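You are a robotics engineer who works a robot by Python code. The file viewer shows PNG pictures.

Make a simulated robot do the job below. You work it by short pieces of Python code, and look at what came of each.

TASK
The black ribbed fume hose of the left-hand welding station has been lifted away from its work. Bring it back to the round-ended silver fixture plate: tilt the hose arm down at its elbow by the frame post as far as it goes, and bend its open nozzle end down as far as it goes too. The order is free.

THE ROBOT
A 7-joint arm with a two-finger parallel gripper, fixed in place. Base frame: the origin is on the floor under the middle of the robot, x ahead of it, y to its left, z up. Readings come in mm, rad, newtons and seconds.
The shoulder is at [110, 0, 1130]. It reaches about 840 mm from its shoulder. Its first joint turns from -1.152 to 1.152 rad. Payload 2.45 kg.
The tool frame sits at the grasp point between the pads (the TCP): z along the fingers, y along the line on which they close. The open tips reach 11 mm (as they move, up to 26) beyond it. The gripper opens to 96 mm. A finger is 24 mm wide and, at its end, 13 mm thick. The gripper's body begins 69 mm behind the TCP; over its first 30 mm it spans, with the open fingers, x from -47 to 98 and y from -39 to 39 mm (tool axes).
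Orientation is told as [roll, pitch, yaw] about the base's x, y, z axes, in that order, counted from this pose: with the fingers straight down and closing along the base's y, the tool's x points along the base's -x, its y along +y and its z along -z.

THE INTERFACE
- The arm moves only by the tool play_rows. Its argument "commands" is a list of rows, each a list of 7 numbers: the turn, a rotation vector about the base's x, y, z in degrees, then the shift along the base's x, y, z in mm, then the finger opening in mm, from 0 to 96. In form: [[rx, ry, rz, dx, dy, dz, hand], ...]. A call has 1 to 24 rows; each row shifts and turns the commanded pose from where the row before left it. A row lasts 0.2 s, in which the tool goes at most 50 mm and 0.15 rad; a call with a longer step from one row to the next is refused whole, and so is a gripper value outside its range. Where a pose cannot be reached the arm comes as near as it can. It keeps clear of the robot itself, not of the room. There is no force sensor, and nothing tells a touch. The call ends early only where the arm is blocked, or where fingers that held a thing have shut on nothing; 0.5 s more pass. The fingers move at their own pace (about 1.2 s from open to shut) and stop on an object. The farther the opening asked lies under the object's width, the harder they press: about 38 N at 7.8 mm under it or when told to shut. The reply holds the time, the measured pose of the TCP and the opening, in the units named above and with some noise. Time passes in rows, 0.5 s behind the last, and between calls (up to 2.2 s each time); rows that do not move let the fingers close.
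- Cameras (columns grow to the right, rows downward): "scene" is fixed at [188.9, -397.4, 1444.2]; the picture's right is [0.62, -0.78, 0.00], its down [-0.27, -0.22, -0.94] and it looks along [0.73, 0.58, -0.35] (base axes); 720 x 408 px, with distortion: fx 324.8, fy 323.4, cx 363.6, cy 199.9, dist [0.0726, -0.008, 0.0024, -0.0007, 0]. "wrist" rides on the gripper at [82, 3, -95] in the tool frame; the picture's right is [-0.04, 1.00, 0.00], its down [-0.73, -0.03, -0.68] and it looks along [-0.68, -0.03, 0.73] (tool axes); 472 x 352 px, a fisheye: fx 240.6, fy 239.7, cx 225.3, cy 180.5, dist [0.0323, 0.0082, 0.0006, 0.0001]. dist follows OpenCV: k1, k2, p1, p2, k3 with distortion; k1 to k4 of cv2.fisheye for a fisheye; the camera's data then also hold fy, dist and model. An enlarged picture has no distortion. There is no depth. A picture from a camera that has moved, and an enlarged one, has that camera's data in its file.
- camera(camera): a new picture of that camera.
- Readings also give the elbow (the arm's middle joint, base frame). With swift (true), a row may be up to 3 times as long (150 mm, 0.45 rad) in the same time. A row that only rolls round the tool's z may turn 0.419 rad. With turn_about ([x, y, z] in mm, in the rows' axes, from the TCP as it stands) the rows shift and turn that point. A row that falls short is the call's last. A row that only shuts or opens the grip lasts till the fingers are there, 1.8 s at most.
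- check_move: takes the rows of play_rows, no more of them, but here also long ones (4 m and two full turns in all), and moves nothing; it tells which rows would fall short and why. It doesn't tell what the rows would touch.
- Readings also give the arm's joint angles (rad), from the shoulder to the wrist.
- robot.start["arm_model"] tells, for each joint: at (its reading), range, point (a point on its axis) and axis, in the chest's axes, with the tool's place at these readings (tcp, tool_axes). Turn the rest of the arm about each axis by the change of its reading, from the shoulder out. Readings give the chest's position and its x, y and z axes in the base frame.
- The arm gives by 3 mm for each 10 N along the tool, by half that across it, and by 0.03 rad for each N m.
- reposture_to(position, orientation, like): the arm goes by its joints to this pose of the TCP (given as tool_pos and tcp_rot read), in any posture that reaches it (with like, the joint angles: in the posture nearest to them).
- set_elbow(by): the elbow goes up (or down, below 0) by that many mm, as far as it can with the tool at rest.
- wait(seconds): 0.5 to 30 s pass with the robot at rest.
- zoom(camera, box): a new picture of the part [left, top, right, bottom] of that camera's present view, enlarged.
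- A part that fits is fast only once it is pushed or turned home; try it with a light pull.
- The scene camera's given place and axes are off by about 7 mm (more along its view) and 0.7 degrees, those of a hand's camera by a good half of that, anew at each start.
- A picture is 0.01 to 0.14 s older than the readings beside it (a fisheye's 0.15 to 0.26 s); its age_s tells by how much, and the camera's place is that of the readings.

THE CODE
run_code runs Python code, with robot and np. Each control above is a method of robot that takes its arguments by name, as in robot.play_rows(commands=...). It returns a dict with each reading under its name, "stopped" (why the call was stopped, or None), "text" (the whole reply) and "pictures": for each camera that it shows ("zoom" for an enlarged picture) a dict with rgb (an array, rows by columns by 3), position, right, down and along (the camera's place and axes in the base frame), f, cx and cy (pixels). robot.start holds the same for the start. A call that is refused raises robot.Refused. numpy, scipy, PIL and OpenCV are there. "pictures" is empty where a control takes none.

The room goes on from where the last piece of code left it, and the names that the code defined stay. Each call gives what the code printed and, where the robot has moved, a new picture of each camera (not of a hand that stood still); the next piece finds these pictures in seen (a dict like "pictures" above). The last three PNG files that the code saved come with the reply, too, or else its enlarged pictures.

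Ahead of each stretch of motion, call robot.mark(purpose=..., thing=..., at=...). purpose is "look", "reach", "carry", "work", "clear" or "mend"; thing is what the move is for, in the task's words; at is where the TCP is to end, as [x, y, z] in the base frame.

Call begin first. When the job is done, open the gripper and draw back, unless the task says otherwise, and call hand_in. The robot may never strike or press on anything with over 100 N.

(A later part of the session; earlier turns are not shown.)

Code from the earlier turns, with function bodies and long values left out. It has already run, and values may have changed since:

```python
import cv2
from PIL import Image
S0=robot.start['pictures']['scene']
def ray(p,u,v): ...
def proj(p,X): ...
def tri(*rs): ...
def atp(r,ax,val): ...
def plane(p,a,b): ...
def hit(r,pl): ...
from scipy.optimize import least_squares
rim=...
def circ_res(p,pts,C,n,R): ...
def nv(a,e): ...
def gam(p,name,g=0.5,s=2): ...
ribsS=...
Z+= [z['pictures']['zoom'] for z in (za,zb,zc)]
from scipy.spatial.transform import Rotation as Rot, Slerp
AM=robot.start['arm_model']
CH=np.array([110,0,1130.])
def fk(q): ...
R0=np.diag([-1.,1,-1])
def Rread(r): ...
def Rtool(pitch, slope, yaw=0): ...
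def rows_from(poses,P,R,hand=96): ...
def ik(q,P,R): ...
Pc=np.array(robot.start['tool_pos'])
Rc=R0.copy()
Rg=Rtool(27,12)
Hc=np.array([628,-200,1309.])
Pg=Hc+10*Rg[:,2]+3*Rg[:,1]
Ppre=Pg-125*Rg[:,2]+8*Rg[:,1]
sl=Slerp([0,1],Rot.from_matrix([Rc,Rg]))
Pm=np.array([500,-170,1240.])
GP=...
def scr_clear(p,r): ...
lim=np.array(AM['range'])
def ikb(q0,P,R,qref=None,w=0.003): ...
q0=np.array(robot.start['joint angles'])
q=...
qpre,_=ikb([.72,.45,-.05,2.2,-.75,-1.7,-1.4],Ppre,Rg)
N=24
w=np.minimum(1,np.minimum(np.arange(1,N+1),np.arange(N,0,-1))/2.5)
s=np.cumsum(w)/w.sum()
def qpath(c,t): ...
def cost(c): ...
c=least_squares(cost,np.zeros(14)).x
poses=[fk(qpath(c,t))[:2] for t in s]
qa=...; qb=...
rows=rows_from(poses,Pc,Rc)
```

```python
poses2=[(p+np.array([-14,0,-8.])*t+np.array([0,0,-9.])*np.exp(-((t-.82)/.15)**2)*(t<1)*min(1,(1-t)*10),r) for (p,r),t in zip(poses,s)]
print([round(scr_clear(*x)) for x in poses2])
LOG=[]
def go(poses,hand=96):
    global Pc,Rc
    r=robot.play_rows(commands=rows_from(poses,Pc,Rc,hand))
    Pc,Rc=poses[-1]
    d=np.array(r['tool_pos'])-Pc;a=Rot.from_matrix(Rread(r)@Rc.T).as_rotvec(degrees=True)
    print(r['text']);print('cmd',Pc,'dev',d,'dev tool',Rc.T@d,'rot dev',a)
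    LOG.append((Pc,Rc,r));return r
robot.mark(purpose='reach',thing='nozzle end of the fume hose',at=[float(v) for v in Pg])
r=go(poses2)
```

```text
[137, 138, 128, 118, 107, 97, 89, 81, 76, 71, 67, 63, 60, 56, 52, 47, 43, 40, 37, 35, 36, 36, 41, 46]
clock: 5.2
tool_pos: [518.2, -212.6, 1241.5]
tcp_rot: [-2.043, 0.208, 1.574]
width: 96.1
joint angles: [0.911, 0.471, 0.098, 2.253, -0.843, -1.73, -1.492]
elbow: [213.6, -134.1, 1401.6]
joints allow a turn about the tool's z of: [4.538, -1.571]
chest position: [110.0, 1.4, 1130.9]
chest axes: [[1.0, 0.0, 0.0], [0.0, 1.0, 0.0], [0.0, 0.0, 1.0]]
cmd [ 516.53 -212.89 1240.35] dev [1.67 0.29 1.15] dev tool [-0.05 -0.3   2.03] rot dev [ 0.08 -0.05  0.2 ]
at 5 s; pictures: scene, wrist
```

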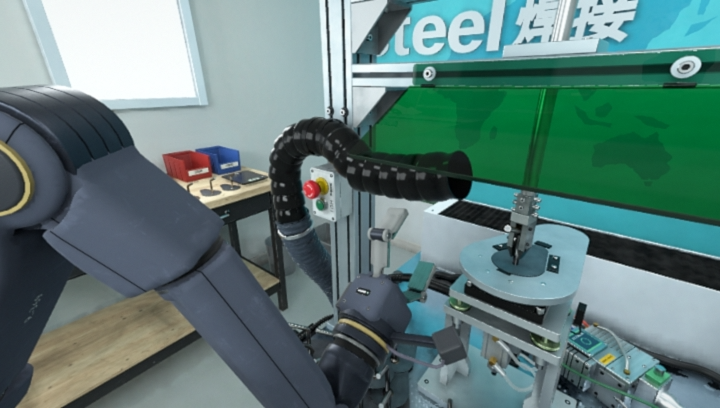

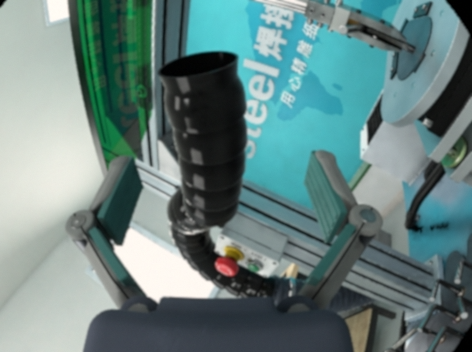

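```python
W1=seen['wrist']
A1=robot.zoom(camera='wrist',box=[130,35,290,195])['pictures']['zoom']
A2=robot.zoom(camera='wrist',box=[130,140,290,300])['pictures']['zoom']
A3=robot.zoom(camera='wrist',box=[50,20,210,190])['pictures']['zoom']
gam(A1,'a.png');gam(A2,'b.png');gam(A3,'c.png',.7)
```

```text
at 5 s; pictures: a.png, b.png, c.png
```

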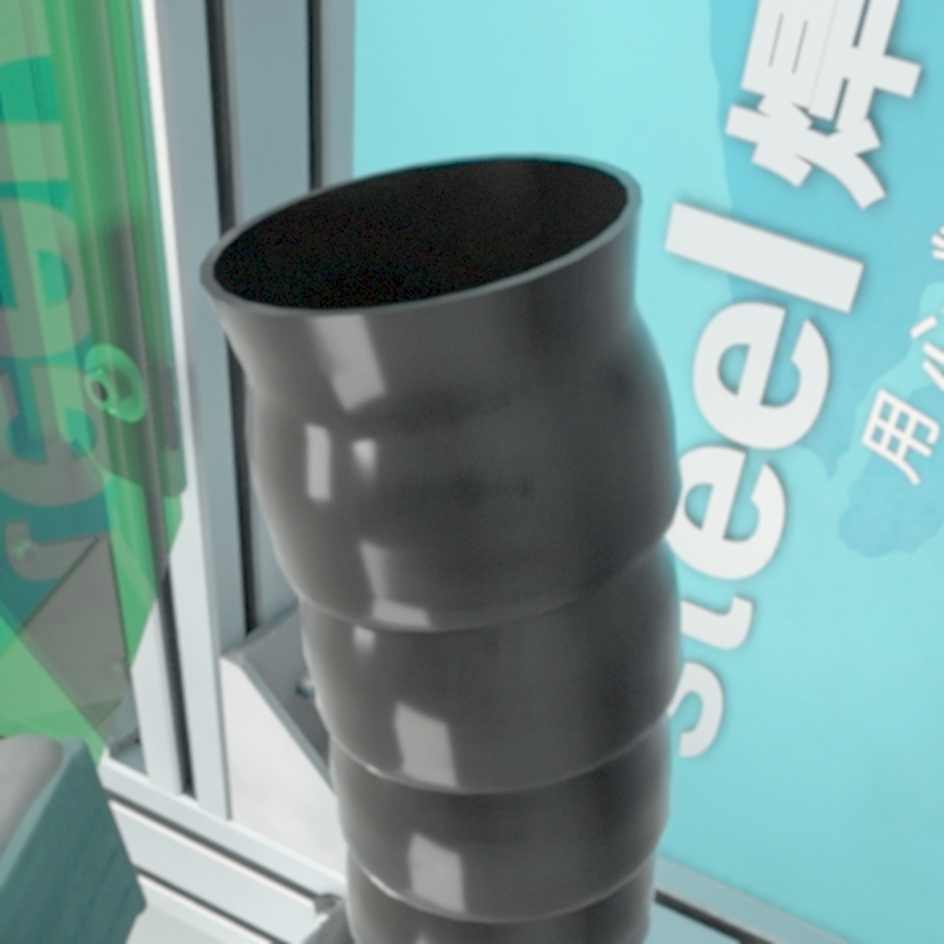

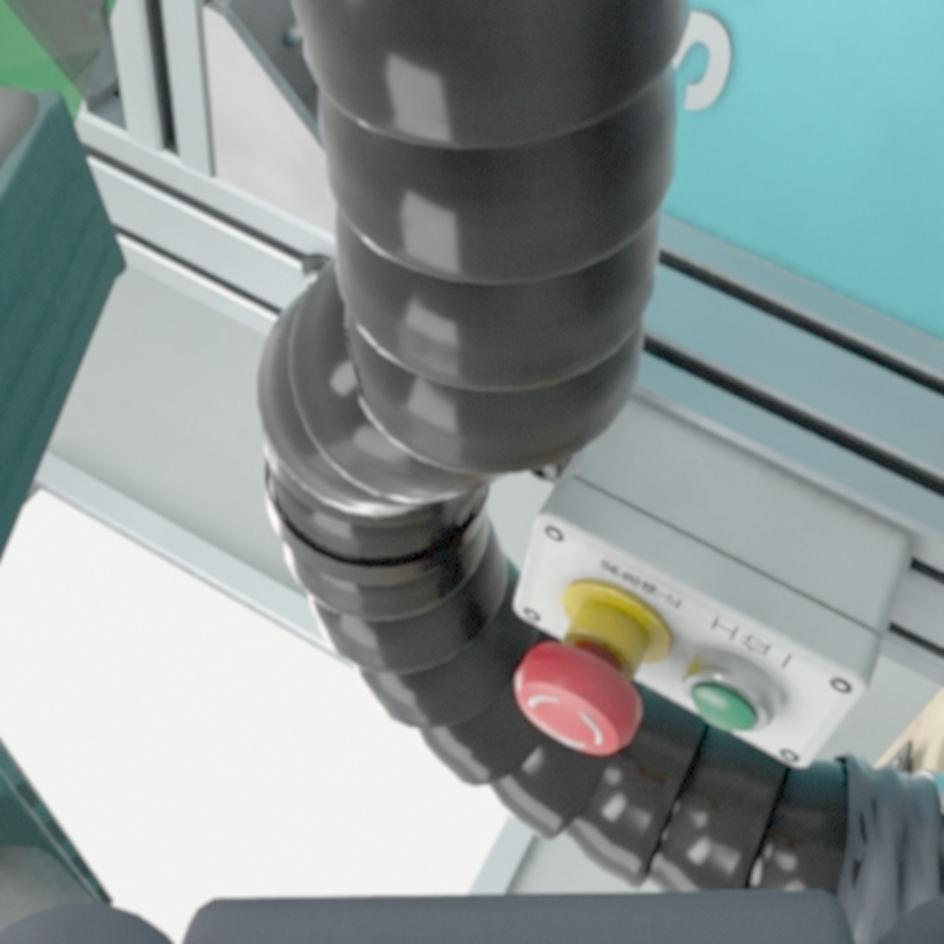

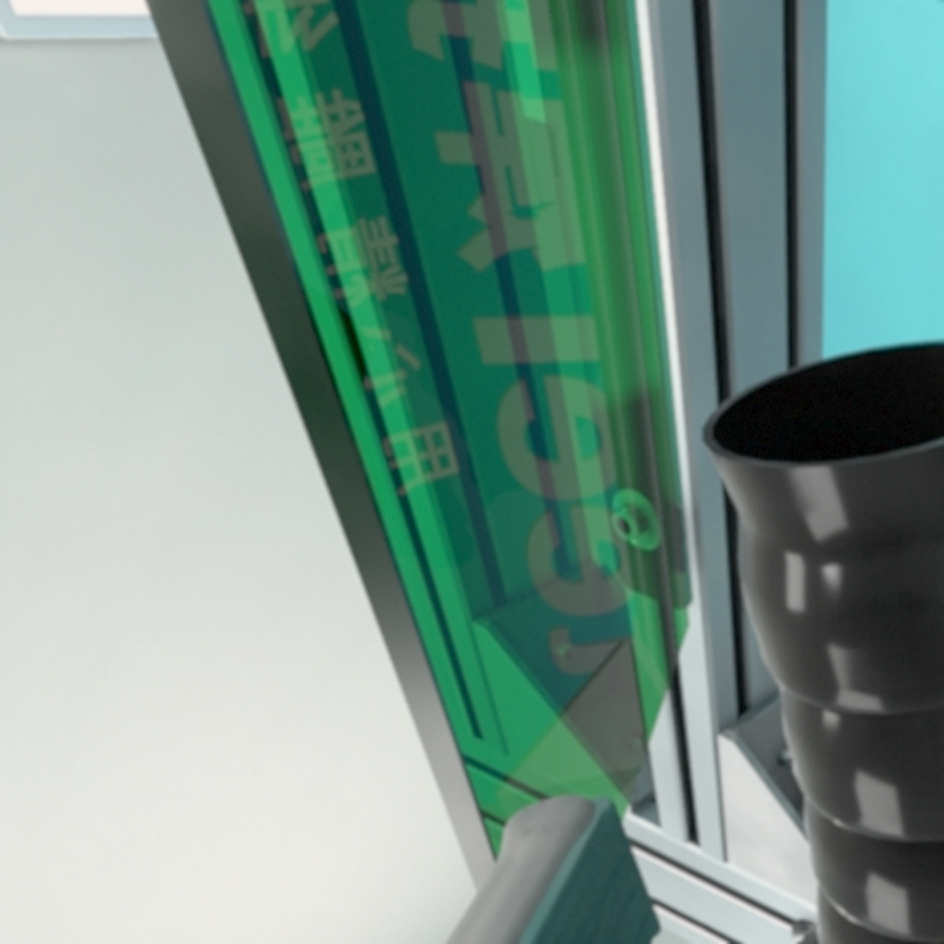

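```python
h=lambda L:[(u/2,v/2) for u,v in L]
rimW=h([(201,272),(215,240),(260,211),(340,180),(430,161),(520,155),(590,161),(630,176),(641,200),(620,234),(560,266),(480,293),(400,309),(320,316),(250,312),(215,296)])
def ring(q,n=720):
    nn=nv(q[3],q[4]);t=np.linspace(0,2*np.pi,n);e1=np.cross(nn,[1,0,0]);e1/=np.linalg.norm(e1);e2=np.cross(nn,e1)
    return q[:3]+q[5]*(np.outer(np.cos(t),e1)+np.outer(np.sin(t),e2))
def ringres(q,p,pts):
    uv=proj(p,ring(q,360));a=uv[:-1];d=uv[1:]-a;out=[]
    for w in np.array(pts,float):
        t=np.clip(((w-a)*d).sum(1)/(d*d).sum(1),0,1);e=w-a-d*t[:,None];i=np.argmin((e*e).sum(1))
        out.append(np.linalg.norm(e[i])*np.sign(d[i,0]*e[i,1]-d[i,1]*e[i,0]))
    return np.array(out)*np.linalg.norm(q[:3]-p['position'])/p['f']
def fitring(obs,q0,R=None):
    r=least_squares(lambda q:np.concatenate([ringres(q,p,pts) for p,pts in obs]+[[0 if R is None else 3*(q[5]-R)]]),q0,x_scale=[1,1,1,.02,.02,1])
    print(r.x[:3],'az,el',np.degrees(r.x[3:5]),'R',round(r.x[5],1),'rms',np.sqrt(np.mean(r.fun**2)).round(2));return r.x
rim0=fitring([(Z[8],rim),(A1,rimW)],[629,-225,1314,0,.24,36])
rW={5:(A1,h([(303,598),(350,621),(430,631),(520,620),(600,590),(660,542)])),
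4:(A2,h([(320,90),(380,130),(470,149),(560,136),(630,100),(668,66)])),
3:(A2,h([(338,212),(390,258),(480,283),(560,276),(620,248),(660,208)])),
2:(A2,h([(356,328),(410,370),(490,390),(560,383),(620,352),(645,315)])),
1:(A2,h([(361,400),(400,442),(470,472),(540,468),(600,437),(632,390)]))}
ribs={}
for i in (5,4,3,2,1): ribs[i]=fitring([(Z[7],ribsS[i]),rW[i]],[624,-10-33*i,1282+4*i,0,.15,34])
print('box screw',tri(ray(Z[1],267,206),ray(A2,277,266.5)),tri(ray(Z[4],111,211),ray(A2,277,266.5)))
for nm,a,b,c_ in [('upper',(147,0),(478,890),[(313,155),(719,227)]),('lower',(205,0),(497,860),[(312,162),(719,240)])]:
    pl=plane(A3,*h([a,b]))
    print(nm,[hit(ray(Z[1],*uv),pl) for uv in c_],hit(ray(Z[10],134,284),pl))
print('washer',tri(ray(Z[9],397,174),ray(A3,317,260)))
```

```text
[ 617.76 -225.74 1317.24] az,el [-4.88 14.67] R 36.0 rms 3.11
[ 604.96 -193.08 1389.63] az,el [20.26 -5.47] R 122.5 rms 1.92
[ 620.98 -145.93 1330.43] az,el [17.41 -8.68] R 69.2 rms 1.84
[ 591.03 -121.7  1283.75] az,el [25.9  10.12] R 38.6 rms 2.07
[ 623.66  -70.96 1313.84] az,el [ 25.06 -11.33] R 64.9 rms 1.58
[ 598.55  -51.43 1277.55] az,el [26.95 10.39] R 37.0 rms 2.34
box screw (array([ 628.32,   40.1 , 1261.28]), [8.354065068971302, 8.354065068971211]) (array([ 627.78,   44.99, 1262.17]), [6.715376776974899, 6.715376776974885])
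upper [array([ 515.64, -115.75, 1349.6 ]), array([ 517.62, -328.01, 1348.98])] [ 515.25 -106.49 1349.11]
lower [array([ 518.7 , -112.29, 1344.6 ]), array([ 519.85, -328.37, 1342.98])] [ 520.35 -108.02 1347.28]
washer (array([ 677.8 , -132.55, 1450.59]), [6.327231600334465, 6.327231600334636])
at 5 s; pictures: none, as the robot has not moved
```

```python
np.set_printoptions(precision=4)
for p in (W1,A1,A2,A3): print({a:b for a,b in p.items() if a!='rgb'})
np.set_printoptions(precision=2)
o,d=ray(A2,277,266.5);print(proj(W1,o+400*d))
o,d=ray(A2,284,358);print(proj(W1,o+400*d))
rr=robot.zoom(camera='wrist',box=[350,0,472,140]);A4=rr['pictures']['zoom'];print(rr['text'])
B1=robot.zoom(camera='scene',box=[320,195,480,370])['pictures']['zoom']
B2=robot.zoom(camera='scene',box=[450,190,600,320])['pictures']['zoom']
gam(A4,'a.png',.9);gam(B1,'b.png',.8);gam(B2,'c.png',.9)
```

```text
{'position': array([ 436.6, -302.7, 1211.6]), 'right': array([ 0.4546, -0.1437, -0.879 ]), 'down': array([-0.6194,  0.6582, -0.428 ]), 'along': array([0.64  , 0.739 , 0.2102]), 'f': 240.6, 'cx': 225.3, 'cy': 180.5, 'fy': 239.7, 'dist': array([0.0323, 0.0082, 0.0006, 0.0001]), 'model': 'fisheye', 'age_s': 0.195}
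{'position': array([ 436.6, -302.7, 1211.6]), 'right': array([ 0.4546, -0.1437, -0.879 ]), 'down': array([-0.6194,  0.6582, -0.428 ]), 'along': array([0.64  , 0.739 , 0.2102]), 'f': 600.9, 'cx': 284.1, 'cy': 433.6, 'age_s': 0.195}
{'position': array([ 436.6, -302.7, 1211.6]), 'right': array([ 0.4546, -0.1437, -0.879 ]), 'down': array([-0.6194,  0.6582, -0.428 ]), 'along': array([0.64  , 0.739 , 0.2102]), 'f': 630.2, 'cx': 284.2, 'cy': 113.1, 'age_s': 0.195}
{'position': array([ 436.6, -302.7, 1211.6]), 'right': array([ 0.4546, -0.1437, -0.879 ]), 'down': array([-0.6194,  0.6582, -0.428 ]), 'along': array([0.64  , 0.739 , 0.2102]), 'f': 470.8, 'cx': 495.4, 'cy': 449.5, 'age_s': 0.195}
[[222.6  237.85]]
[[225.23 269.77]]
1.00 times; it has an f, cx and cy of its own
at 5 s; pictures: a.png, b.png, c.png
```

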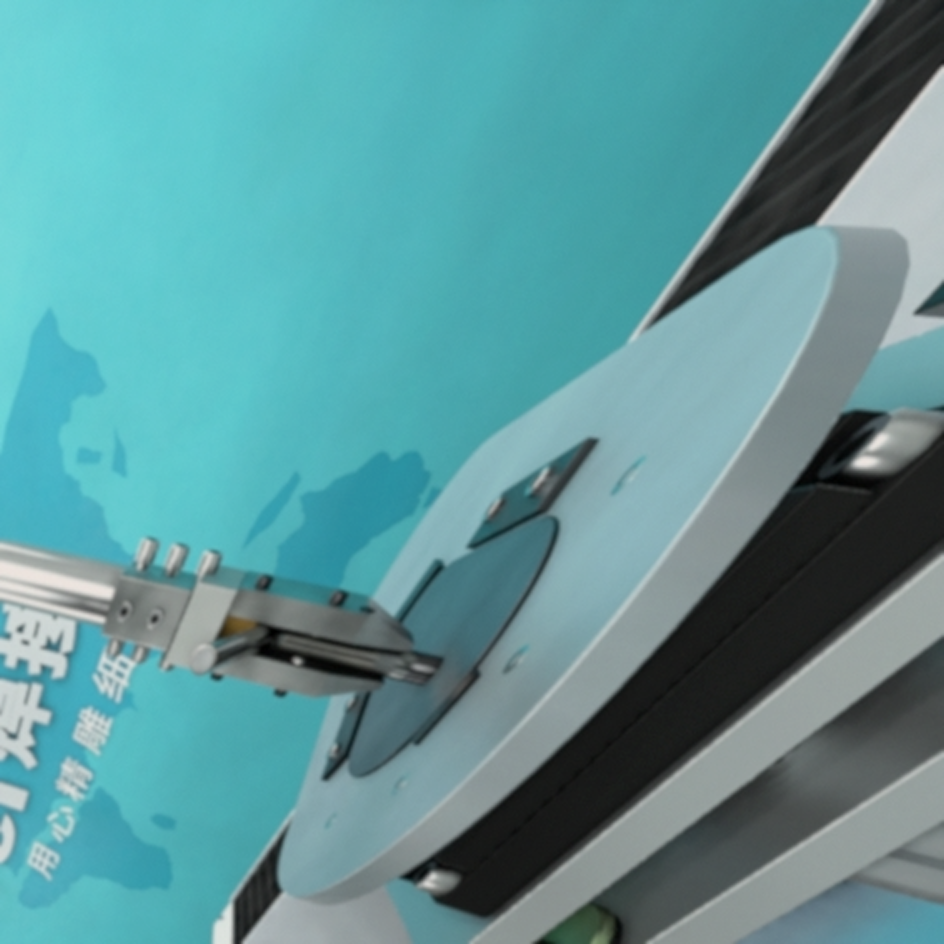

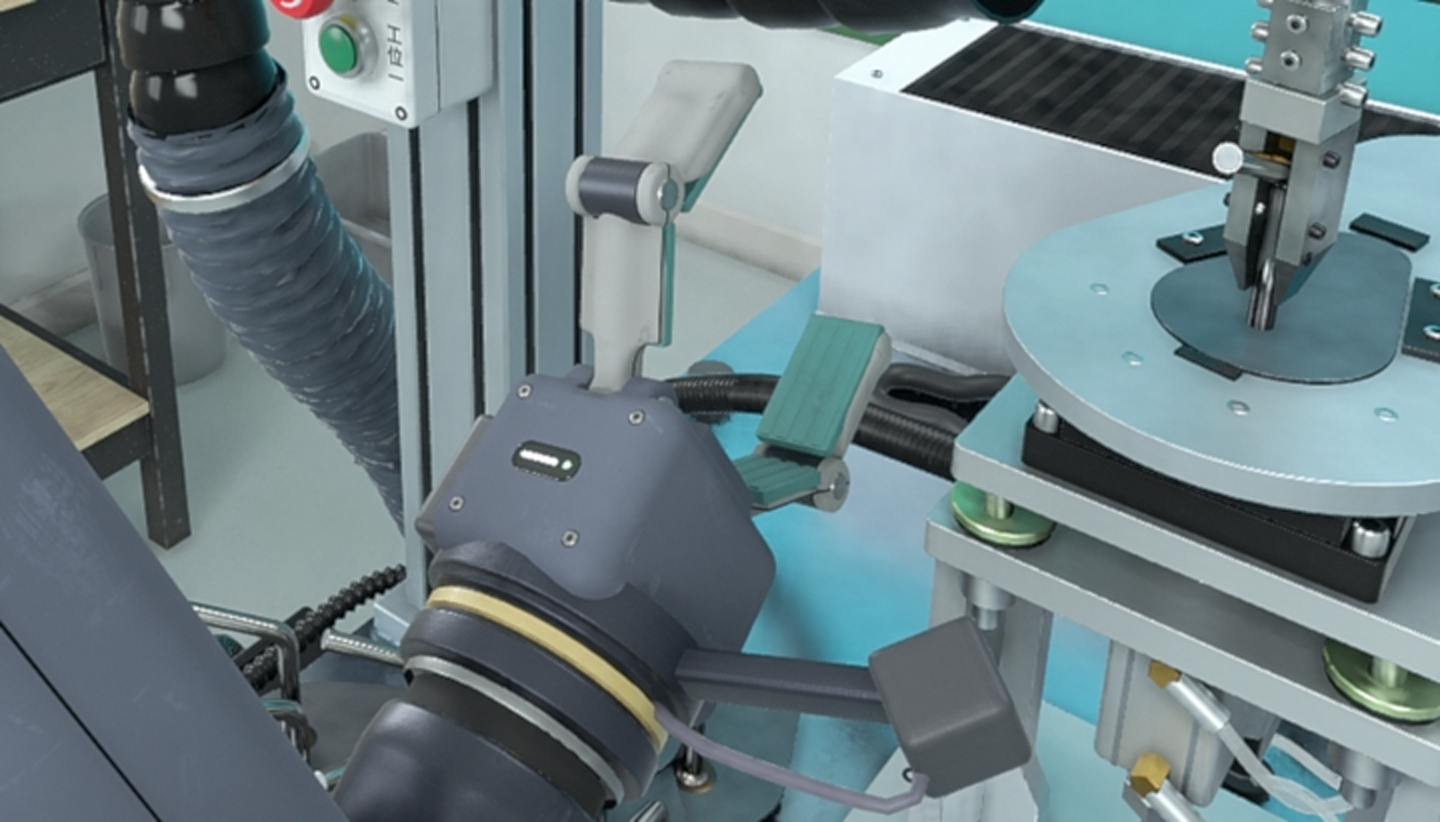

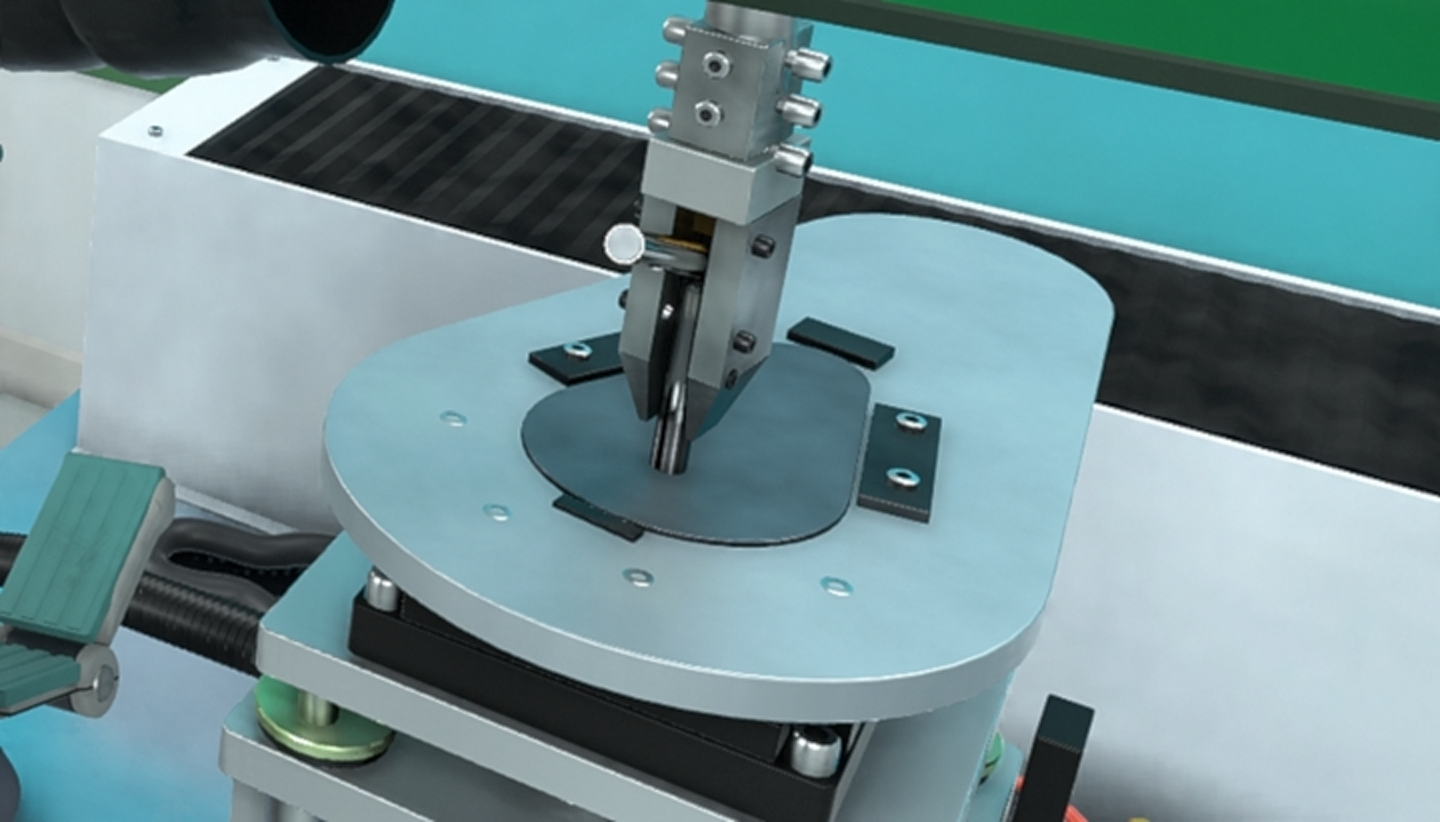

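```python
T0=(np.array(robot.start['tool_pos']),Rread(robot.start));T1=(np.array(r['tool_pos']),Rread(r))
def adj(p,e):
    p=dict(p);M=np.stack([p['right'],p['down'],p['along']],1)
    p['position']=p['position']+M@e[:3];M=M@Rot.from_rotvec(e[3:6],degrees=True).as_matrix()
    p['right'],p['down'],p['along']=M.T;return p
iss=lambda p:np.linalg.norm(p['position']-S0['position'])<1
H=lambda u,v:(u/2-.25,v/2-.25)
obs=[[(Z[1],H(441,390)),(Z[4],(183,210)),(A2,H(532,614))],
[(Z[1],H(532,412)),(Z[4],(111,211)),(A2,H(554,533))],
[(Z[1],H(453,591)),(Z[4],(153,108)),(A2,H(789,755))],
[(Z[1],H(541,622)),(Z[4],(92,110)),(A2,H(841,685))],
[(Z[9],(393,174)),(A1,H(99,388))],
[(B2,H(453,418)),(A4,H(331,822)),(Z[10],H(196,201))],
[(B2,H(497,512)),(A4,H(399,786)),(Z[10],H(92,141))],
[(B2,H(638,577)),(A4,H(515,659))],[(B2,H(836,586)),(A4,H(627,477))],
[(B2,H(624,244)),(A4,H(203,657))],[(B2,H(714,66)),(A4,H(124,611))],[(B2,H(706,114)),(A4,H(156,618))],
[(B2,H(155,131)),(Z[10],H(864,381))],[(B2,H(578,349)),(Z[10],H(182,289)),(A4,H(336,750))]]
def ba(x,show=False):
    es,ew,g=x[:6],x[6:12],x[12:15];X=x[15:].reshape(-1,3);out=[]
    A=lambda p:adj(p,es if iss(p) else ew)
    def add(p,uv,P,k=1):
        e=(proj(A(p),P)[0]-uv)/p['f']/0.002*k;out.extend(e)
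        if show: print(P,e)
    for o,P in zip(obs,X):
        for p,uv in o: add(p,uv,P)
    for p,uv,T,sg in [(B1,H(668,194),T1,-1),(B1,H(836,487),T1,1),(Z[4],(310,97),T0,1),(Z[5],(75,115),T0,-1),(Z[12],(449,299),T0,-1),(Z[12],(337,273),T0,1)]:
        add(p,uv,T[0]+T[1]@(g*[1,sg,1]),.5)
    add(B1,H(848,319),T1[0]+T1[1]@[0,48,11],.5);add(Z[12],(381,346),T0[0]+T0[1]@[0,48,11],.3)
    return np.r_[out,es[:3]/[5,5,8],es[3:]/.5,ew[:3]/3,ew[3:]/.3,(g-[15,57,-45])/5]
x0=np.r_[np.zeros(12),15,57,-45,np.concatenate([tri(*[ray(p,*uv) for p,uv in o])[0] for o in obs])]
sol=least_squares(ba,x0);print(sol.cost,sol.x[:15]);_=ba(sol.x,True)
ES,EW=sol.x[:6],sol.x[6:12]
C=lambda p:adj(p,ES if iss(p) else EW)
rim0=fitring([(C(Z[8]),rim),(C(A1),rimW)],[629,-225,1314,0,.24,36])
for i in (5,4,3,2,1): ribs[i]=fitring([(C(Z[7]),ribsS[i]),(C(rW[i][0]),rW[i][1])],[620,-10-33*i,1282+4*i,0,.15,34],R=34)
for nm,a,b,c_ in [('upper',(147,0),(478,890),[(313,155),(719,227)]),('lower',(205,0),(497,860),[(312,162),(719,240)])]:
    pl=plane(C(A3),*h([a,b]));print(nm,[hit(ray(C(Z[1]),*uv),pl) for uv in c_])
```

```text
20.766310131017264 [ -0.84  -3.73  -6.3   -0.81  -0.5   -0.06   2.8   -2.99  -0.62   0.52
  -0.52  -0.09  11.07  62.55 -37.7 ]
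[ 627.89   97.04 1261.02] [-0.03  0.1 ]
[ 627.89   97.04 1261.02] [ 0.4 -1.1]
[ 627.89   97.04 1261.02] [-0.61 -1.29]
[ 629.01   43.22 1260.81] [0.07 0.23]
[ 629.01   43.22 1260.81] [ 0.31 -0.61]
[ 629.01   43.22 1260.81] [-0.41 -0.71]
[ 629.2    97.9  1165.56] [0.37 0.17]
[ 629.2    97.9  1165.56] [ 0.17 -0.27]
[ 629.2    97.9  1165.56] [-0.21 -0.15]
[ 630.41   43.27 1165.31] [0.56 0.09]
[ 630.41   43.27 1165.31] [ 0.23 -0.37]
[ 630.41   43.27 1165.31] [-0.24 -0.11]
[ 669.   -135.57 1449.44] [-0.46  0.04]
[ 669.   -135.57 1449.44] [ 0.06 -0.29]
[ 737.04 -232.46 1129.68] [-0.31  0.32]
[ 737.04 -232.46 1129.68] [0.27 0.39]
[ 737.04 -232.46 1129.68] [-0.56  1.31]
[ 695.72 -260.01 1129.84] [-0.49  0.26]
[ 695.72 -260.01 1129.84] [0.17 0.14]
[ 695.72 -260.01 1129.84] [-0.34  0.97]
[ 690.14 -298.98 1129.76] [-0.32 -0.37]
[ 690.14 -298.98 1129.76] [ 0.07 -0.04]
[ 722.13 -338.71 1128.68] [-0.98 -1.74]
[ 722.13 -338.71 1128.68] [ 0.28 -0.06]
[ 701.37 -280.91 1214.86] [1.3  0.72]
[ 701.37 -280.91 1214.86] [-0.24  0.33]
[ 735.43 -286.17 1254.98] [0.42 0.23]
[ 735.43 -286.17 1254.98] [-0.09  0.12]
[ 737.11 -286.24 1240.9 ] [0.62 0.35]
[ 737.11 -286.24 1240.9 ] [-0.13  0.17]
[1126.98   61.04 1013.34] [-0.22  0.62]
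[1126.98   61.04 1013.34] [-0.03  0.49]
[ 790.42 -250.47 1135.57] [-0.45  0.56]
[ 790.42 -250.47 1135.57] [-0.04  0.62]
[ 790.42 -250.47 1135.57] [ 0.04 -0.05]
[ 456.18 -215.66 1281.51] [-0.32 -0.76]
[ 513.16 -238.49 1172.5 ] [0.77 0.35]
[ 346.31   23.74 1376.81] [-0.11  0.49]
[ 346.43 -101.36 1376.81] [ 0.2  -0.26]
[ 346.43 -101.36 1376.81] [-0.67  0.37]
[ 346.31   23.74 1376.81] [-0.53 -1.01]
[ 549.85 -220.29 1204.57] [ 1.01 -1.01]
[ 357.34    9.2  1328.1 ] [-0.12  0.4 ]
[ 611.47 -229.9  1316.55] az,el [-4.63 14.82] R 35.1 rms 0.71
[ 608.25 -183.39 1297.78] az,el [-1.15 18.55] R 34.0 rms 0.45
[ 610.38 -145.71 1291.32] az,el [ 4.19 17.38] R 34.0 rms 0.83
[ 612.49 -109.07 1287.27] az,el [ 7.39 13.03] R 34.1 rms 0.56
[ 612.85  -73.37 1283.21] az,el [10.22 13.43] R 34.0 rms 0.47
[ 617.21  -41.69 1283.05] az,el [-1.08  8.82] R 34.2 rms 0.93
upper [array([ 515.71, -109.03, 1346.79]), array([ 518.88, -326.56, 1347.92])]
lower [array([ 518.56, -105.67, 1341.67]), array([ 521.05, -326.96, 1341.78])]
at 5 s; pictures: none, as the robot has not moved
```

```python
GP=np.array([[x,sg*y,z] for x in(-13,13) for sg in(-1,1) for y,z in[(59,11),(62,0),(63,-20),(68,-32),(71,-38),(68,-44)]]+[[x,y,z] for x in(-47,47) for y in(-42,42) for z in(-69,-90,-110,-130,-160,-210)]+[[x,y,z] for x in(75,125) for y in(-25,25) for z in(-75,-130)],float)
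def hose_gap(p,r,rings):
    X=(np.concatenate([ring(q,90) for q in rings])-p)@r
    X=X[(abs(X[:,0])<14)&(X[:,2]<13)&(X[:,2]>-38)]
    return (round(48+X[:,1].min(),1),round(48-X[:,1].max(),1)) if len(X) else None
# silhouette check of the nozzle in the wrist picture
HR=[ribs[5]*(1-t)+rim0*t for t in np.linspace(0,1,10)]+[ribs[4]*(1-t)+ribs[5]*t for t in np.linspace(0,1,6)]
def overlay(p,rings,name,s=2):
    a=cv2.resize((255*(p['rgb']/255.)**.55).astype(np.uint8),None,fx=s,fy=s)
    for q in rings: cv2.polylines(a,[((proj(C(p),ring(q,90))+.5)*s).astype(np.int32)],True,(255,60,60),1)
    Image.fromarray(a).save(name)
overlay(A1,HR[::3],'a.png');overlay(Z[8],HR[::3],'b.png')
Rg=Rtool(31,14);Hc=np.array([610,-205,1306.5])
Pg=Hc+6*Rg[:,2]+5*Rg[:,1]
sl=Slerp([0,1],Rot.from_matrix([Rc,Rg]));Pm=Pg-60*Rg[:,2]
poses=[((1-t)**2*Pc+2*t*(1-t)*Pm+t*t*Pg,sl(min(1,t*2)).as_matrix()) for t in (.1,.25,.42,.58,.72,.85,.95,1)]
for p,r_ in poses: print(p,round(scr_clear(p,r_),1),hose_gap(p,r_,HR))
print(robot.check_move(commands=rows_from(poses,Pc,Rc))['text'])
```

```text
[ 526.5  -212.79 1247.3 ] 37.4 None
[ 541.51 -212.37 1257.54] 25.1 None
[ 558.62 -211.49 1268.87] 17.9 None
[ 574.81 -210.27 1279.27] 16.4 (np.float64(27.3), np.float64(36.3))
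[ 589.05 -208.9  1288.15] 9.9 (np.float64(11.1), np.float64(21.4))
[ 602.33 -207.37 1296.23] 6.9 (np.float64(6.7), np.float64(18.0))
[ 612.58 -206.02 1302.33] 6.7 (np.float64(6.8), np.float64(17.9))
[ 617.72 -205.29 1305.34] 6.6 (np.float64(6.8), np.float64(17.9))
every row is in reach
at 5 s; pictures: scene, wrist, a.png, b.png
```

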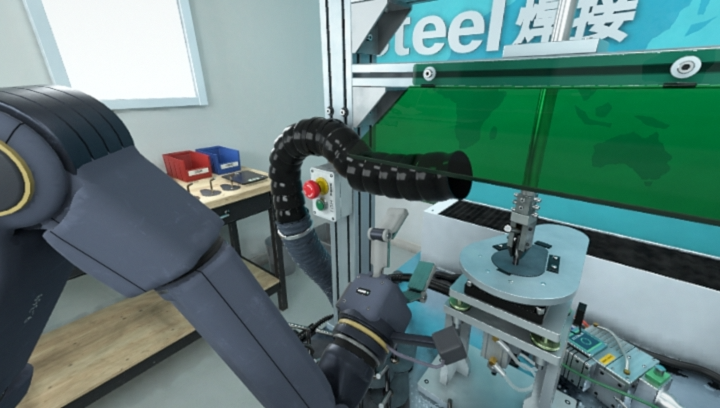

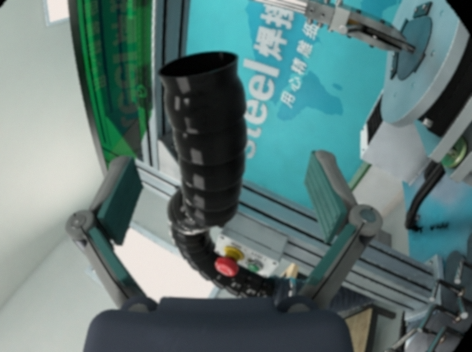

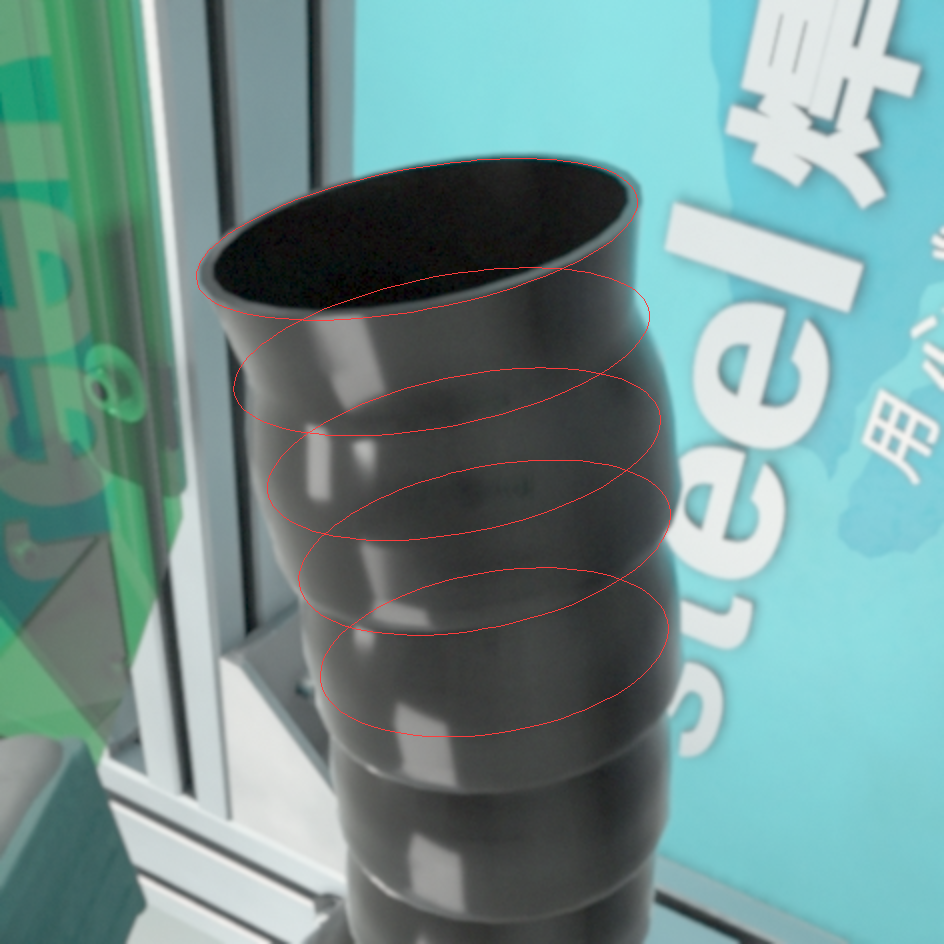

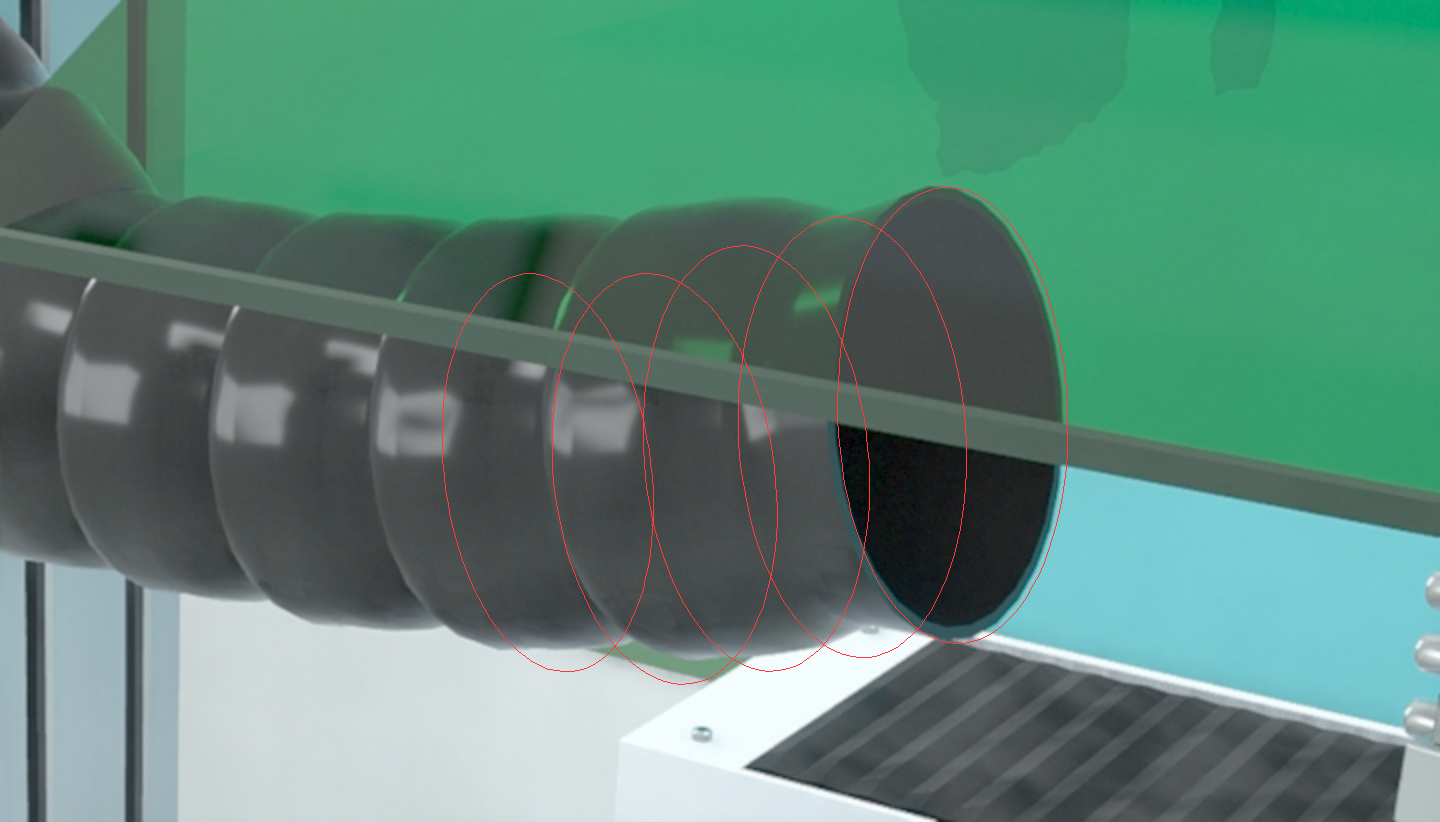

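```python
def fitsph(obs,q0,R=None):
    rs=[ray(C(p),*uv) for p,pts in obs for uv in pts]
    r=least_squares(lambda q:[np.linalg.norm(np.cross(q[:3]-o,d))-q[3] for o,d in rs]+[0 if R is None else q[3]-R],q0);print(r.x,np.abs(r.fun).max().round(2));return r.x
s5=fitsph([(Z[8],h([(750,198),(715,659),(670,206),(655,648),(800,203),(780,651)])),(A1,h([(249,440),(262,510),(680,480),(665,370)]))],[615,-195,1305,38])
s4=fitsph([(Z[8],h([(560,216),(520,650),(500,220),(480,644)])),(A1,h([(301,630),(316,695),(682,660),(678,590)]))],[615,-155,1300,37])
s3=fitsph([(Z[8],h([(380,213),(350,627),(340,214),(310,620)])),(A2,h([(319,130),(333,200),(675,150),(676,100)]))],[615,-120,1295,37])
s2=fitsph([(Z[8],h([(230,198),(200,597),(190,198),(150,587)])),(A2,h([(336,250),(350,310),(656,280),(660,230)]))],[615,-85,1290,37])
def gap2(p,r,sph=None,rims=None):
    up=[];lo=[]
    for q in (sph if sph is not None else [s5,s4]):
        c=(q[:3]-p)@r;dx=max(0,abs(c[0])-12);dz=max(0,c[2]-11,-38-c[2])
        up.append(np.linalg.norm([dx,48+c[1],dz])-q[3]);lo.append(np.linalg.norm([dx,48-c[1],dz])-q[3])
    return round(min(up),1),round(min(lo),1)
for pit in (31,35,38):
  for dep in (0,5):
    Rg=Rtool(pit,13);Pg=s5[:3]+6*Rg[:,0]+dep*Rg[:,2]+4*Rg[:,1]
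    print(pit,dep,Pg,scr_clear(Pg,Rg).round(1),gap2(Pg,Rg),hose_gap(Pg,Rg,[rim0]),ikb(r['joint angles'],Pg,Rg))
```

```text
[ 615.89 -190.98 1305.73   38.05] 0.92
[ 617.4  -155.94 1297.49   37.9 ] 0.44
[ 618.95 -118.9  1292.48   37.88] 0.48
[ 621.11  -81.17 1289.39   37.94] 0.28
31 0 [ 617.95 -197.6  1303.74] 8.1 (np.float64(6.0), np.float64(14.0)) None (array([ 0.77,  0.5 ,  0.21,  1.94, -0.67, -1.48, -1.44]), np.float64(8.038445254488104e-06))
31 5 [ 622.23 -197.02 1306.25] 8.1 (np.float64(6.0), np.float64(14.0)) None (array([ 0.77,  0.5 ,  0.21,  1.92, -0.67, -1.47, -1.44]), np.float64(8.378768598174045e-06))
35 0 [ 618.18 -197.56 1303.89] 10.9 (np.float64(6.0), np.float64(14.0)) None (array([ 0.77,  0.54,  0.21,  1.91, -0.66, -1.56, -1.47]), np.float64(7.97506182335562e-06))
35 5 [ 622.28 -196.92 1306.68] 10.5 (np.float64(6.0), np.float64(14.0)) None (array([ 0.76,  0.54,  0.22,  1.9 , -0.66, -1.54, -1.46]), np.float64(8.294656567276139e-06))
38 0 [ 618.35 -197.54 1304.01] 13.3 (np.float64(6.0), np.float64(14.0)) None (array([ 0.76,  0.58,  0.22,  1.89, -0.66, -1.61, -1.48]), np.float64(8.246682666904961e-06))
38 5 [ 622.29 -196.84 1307.01] 12.6 (np.float64(6.0), np.float64(14.0)) None (array([ 0.76,  0.58,  0.22,  1.87, -0.66, -1.6 , -1.48]), np.float64(8.541429651980718e-06))
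at 5 s; pictures: none, as the robot has not moved
```

```python
Rg=Rtool(35,13);Pg=s5[:3]+7*Rg[:,0]+4*Rg[:,2]+3.5*Rg[:,1]
sl=Slerp([0,1],Rot.from_matrix([Rc,Rg]));Pm=Pg-65*Rg[:,2]
poses=[((1-t)**2*Pc+2*t*(1-t)*Pm+t*t*Pg,sl(min(1,t*1.8)).as_matrix()) for t in (.1,.25,.42,.58,.72,.85,.95,1)]
for p,r_ in poses: print(p,round(scr_clear(p,r_),1),gap2(p,r_))
assert min(scr_clear(*x) for x in poses)>8
robot.mark(purpose='reach',thing='nozzle end of the fume hose',at=[float(v) for v in Pg])
r=go(poses)
D0=robot.zoom(camera='scene',box=[280,100,520,300])['pictures']['zoom'];gam(D0,'a.png',.6)
```

```text
[ 526.83 -211.56 1246.42] 38.5 (np.float64(65.3), np.float64(76.2))
[ 542.34 -209.49 1255.77] 27.4 (np.float64(50.7), np.float64(58.9))
[ 560.03 -207.05 1266.71] 21.2 (np.float64(34.9), np.float64(40.5))
[ 576.77 -204.66 1277.34] 19.3 (np.float64(21.5), np.float64(25.8))
[ 591.5  -202.49 1286.9 ] 15.4 (np.float64(11.5), np.float64(17.3))
[ 605.24 -200.41 1295.99] 11.4 (np.float64(6.8), np.float64(13.5))
[ 615.85 -198.77 1303.13] 10.4 (np.float64(6.5), np.float64(13.4))
[ 621.17 -197.93 1306.75] 9.9 (np.float64(6.5), np.float64(13.5))
clock: 7.3
tool_pos: [622.7, -196.7, 1307.3]
tcp_rot: [-2.181, 0.228, 1.574]
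width: 96.1
joint angles: [0.752, 0.545, 0.204, 1.892, -0.66, -1.545, -1.456]
elbow: [253.1, -126.2, 1391.2]
joints allow a turn about the tool's z of: [4.538, -3.316]
chest position: [110.0, 1.4, 1130.9]
chest axes: [[1.0, 0.0, 0.0], [0.0, 1.0, 0.0], [0.0, 0.0, 1.0]]
cmd [ 621.17 -197.93 1306.75] dev [1.53 1.23 0.55] dev tool [-1.08  0.21  1.72] rot dev [-0.06  0.04  0.18]
at 7 s; pictures: scene, wrist, a.png
```

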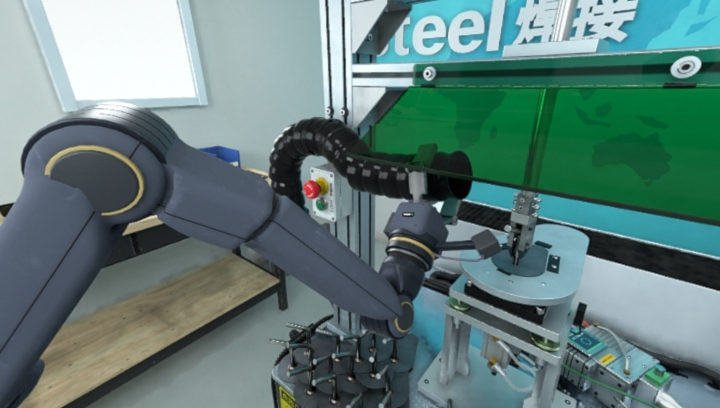

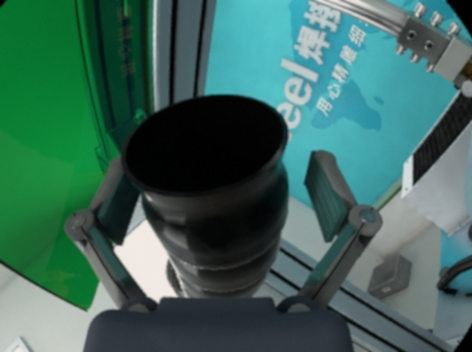

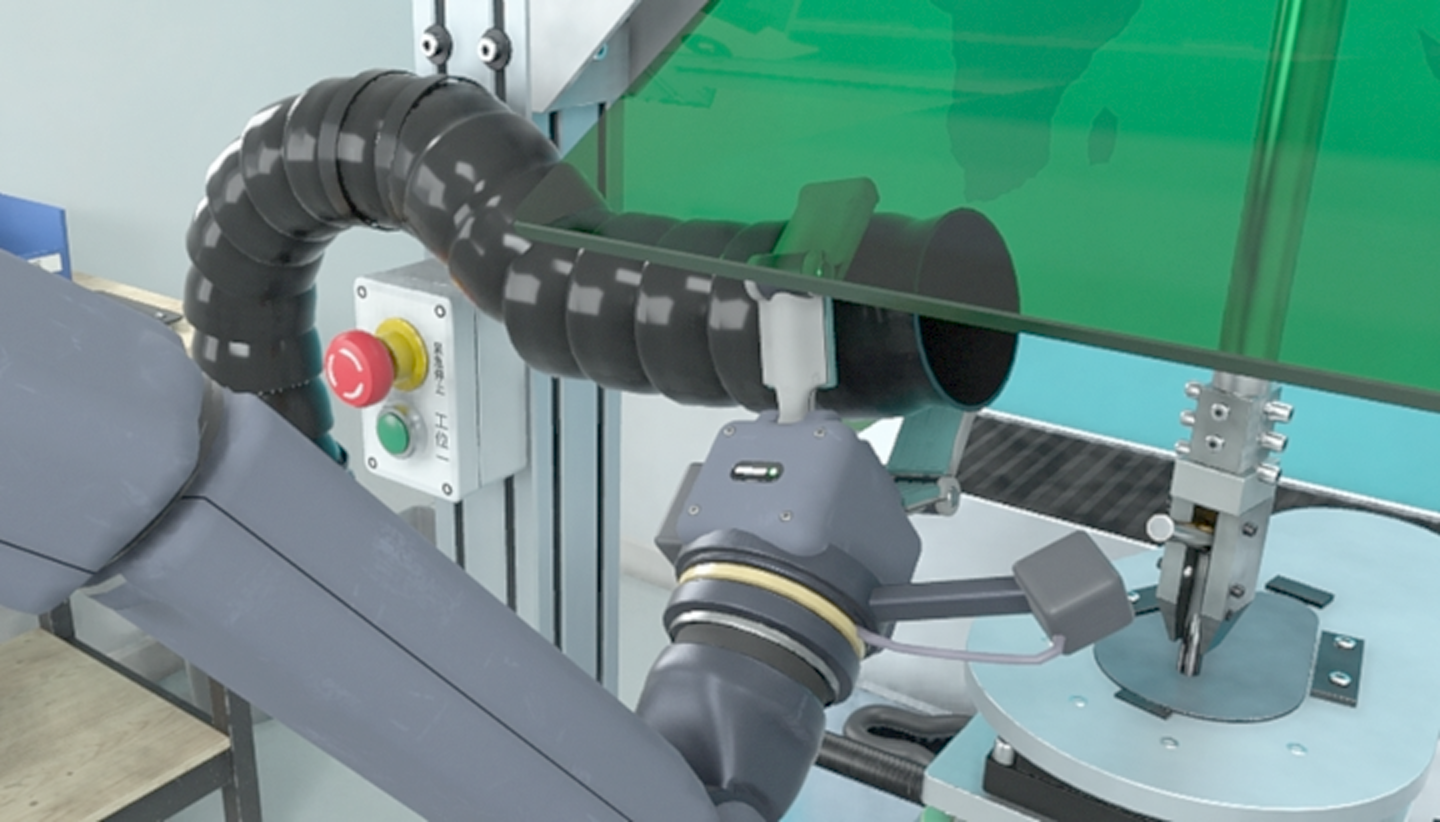

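```python
def pose_at(c,slope,pitch,along=7,depth=6,off=10):
    R=Rtool(pitch,slope);return (np.array(c)+along*R[:,0]+depth*R[:,2]+off*R[:,1],R)
def line(to,ts):
    sl=Slerp([0,1],Rot.from_matrix([Rc,to[1]]));return [(Pc+(to[0]-Pc)*t,sl(t).as_matrix()) for t in ts]
to=pose_at(s5[:3]+[0,0,-20],8,27)
poses=line(to,(.2,.45,.7,.9,1))
print([round(scr_clear(*x)) for x in poses])
robot.mark(purpose='work',thing='fume hose arm and nozzle end',at=[float(v) for v in to[0]])
r=go(poses)
def snap(name='a.png'):
    D=robot.zoom(camera='scene',box=[280,100,520,300])['pictures']['zoom'];gam(D,name,.6);return D
def diff(a,b,name='b.png'):
    g=lambda p:(255*(cv2.cvtColor(p['rgb'],cv2.COLOR_RGB2GRAY)/255.)**.5).astype(np.uint8)
    Image.fromarray(cv2.resize(np.dstack([g(a),g(b),g(b)]),None,fx=2,fy=2,interpolation=cv2.INTER_CUBIC)).save(name)
D1=snap();diff(D0,D1);Wd1=robot.camera(camera='wrist')['pictures']['wrist']
```

```text
[14, 19, 24, 28, 30]
clock: 8.7
tool_pos: [625.4, -197.9, 1282.9]
tcp_rot: [-2.048, 0.14, 1.573]
width: 96.1
joint angles: [0.745, 0.513, 0.202, 1.962, -0.62, -1.438, -1.407]
elbow: [250.3, -120.7, 1396.6]
joints allow a turn about the tool's z of: [4.538, -1.745]
chest position: [109.8, 1.4, 1130.9]
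chest axes: [[1.0, 0.0, 0.0002], [0.0, 1.0, 0.0], [-0.0002, 0.0, 1.0]]
cmd [ 625.77 -198.77 1280.58] dev [-0.37  0.87  2.32] dev tool [-0.54 -2.32  0.77] rot dev [-0.02 -0.34  0.17]
at 9 s; pictures: scene, wrist, a.png, b.png
```

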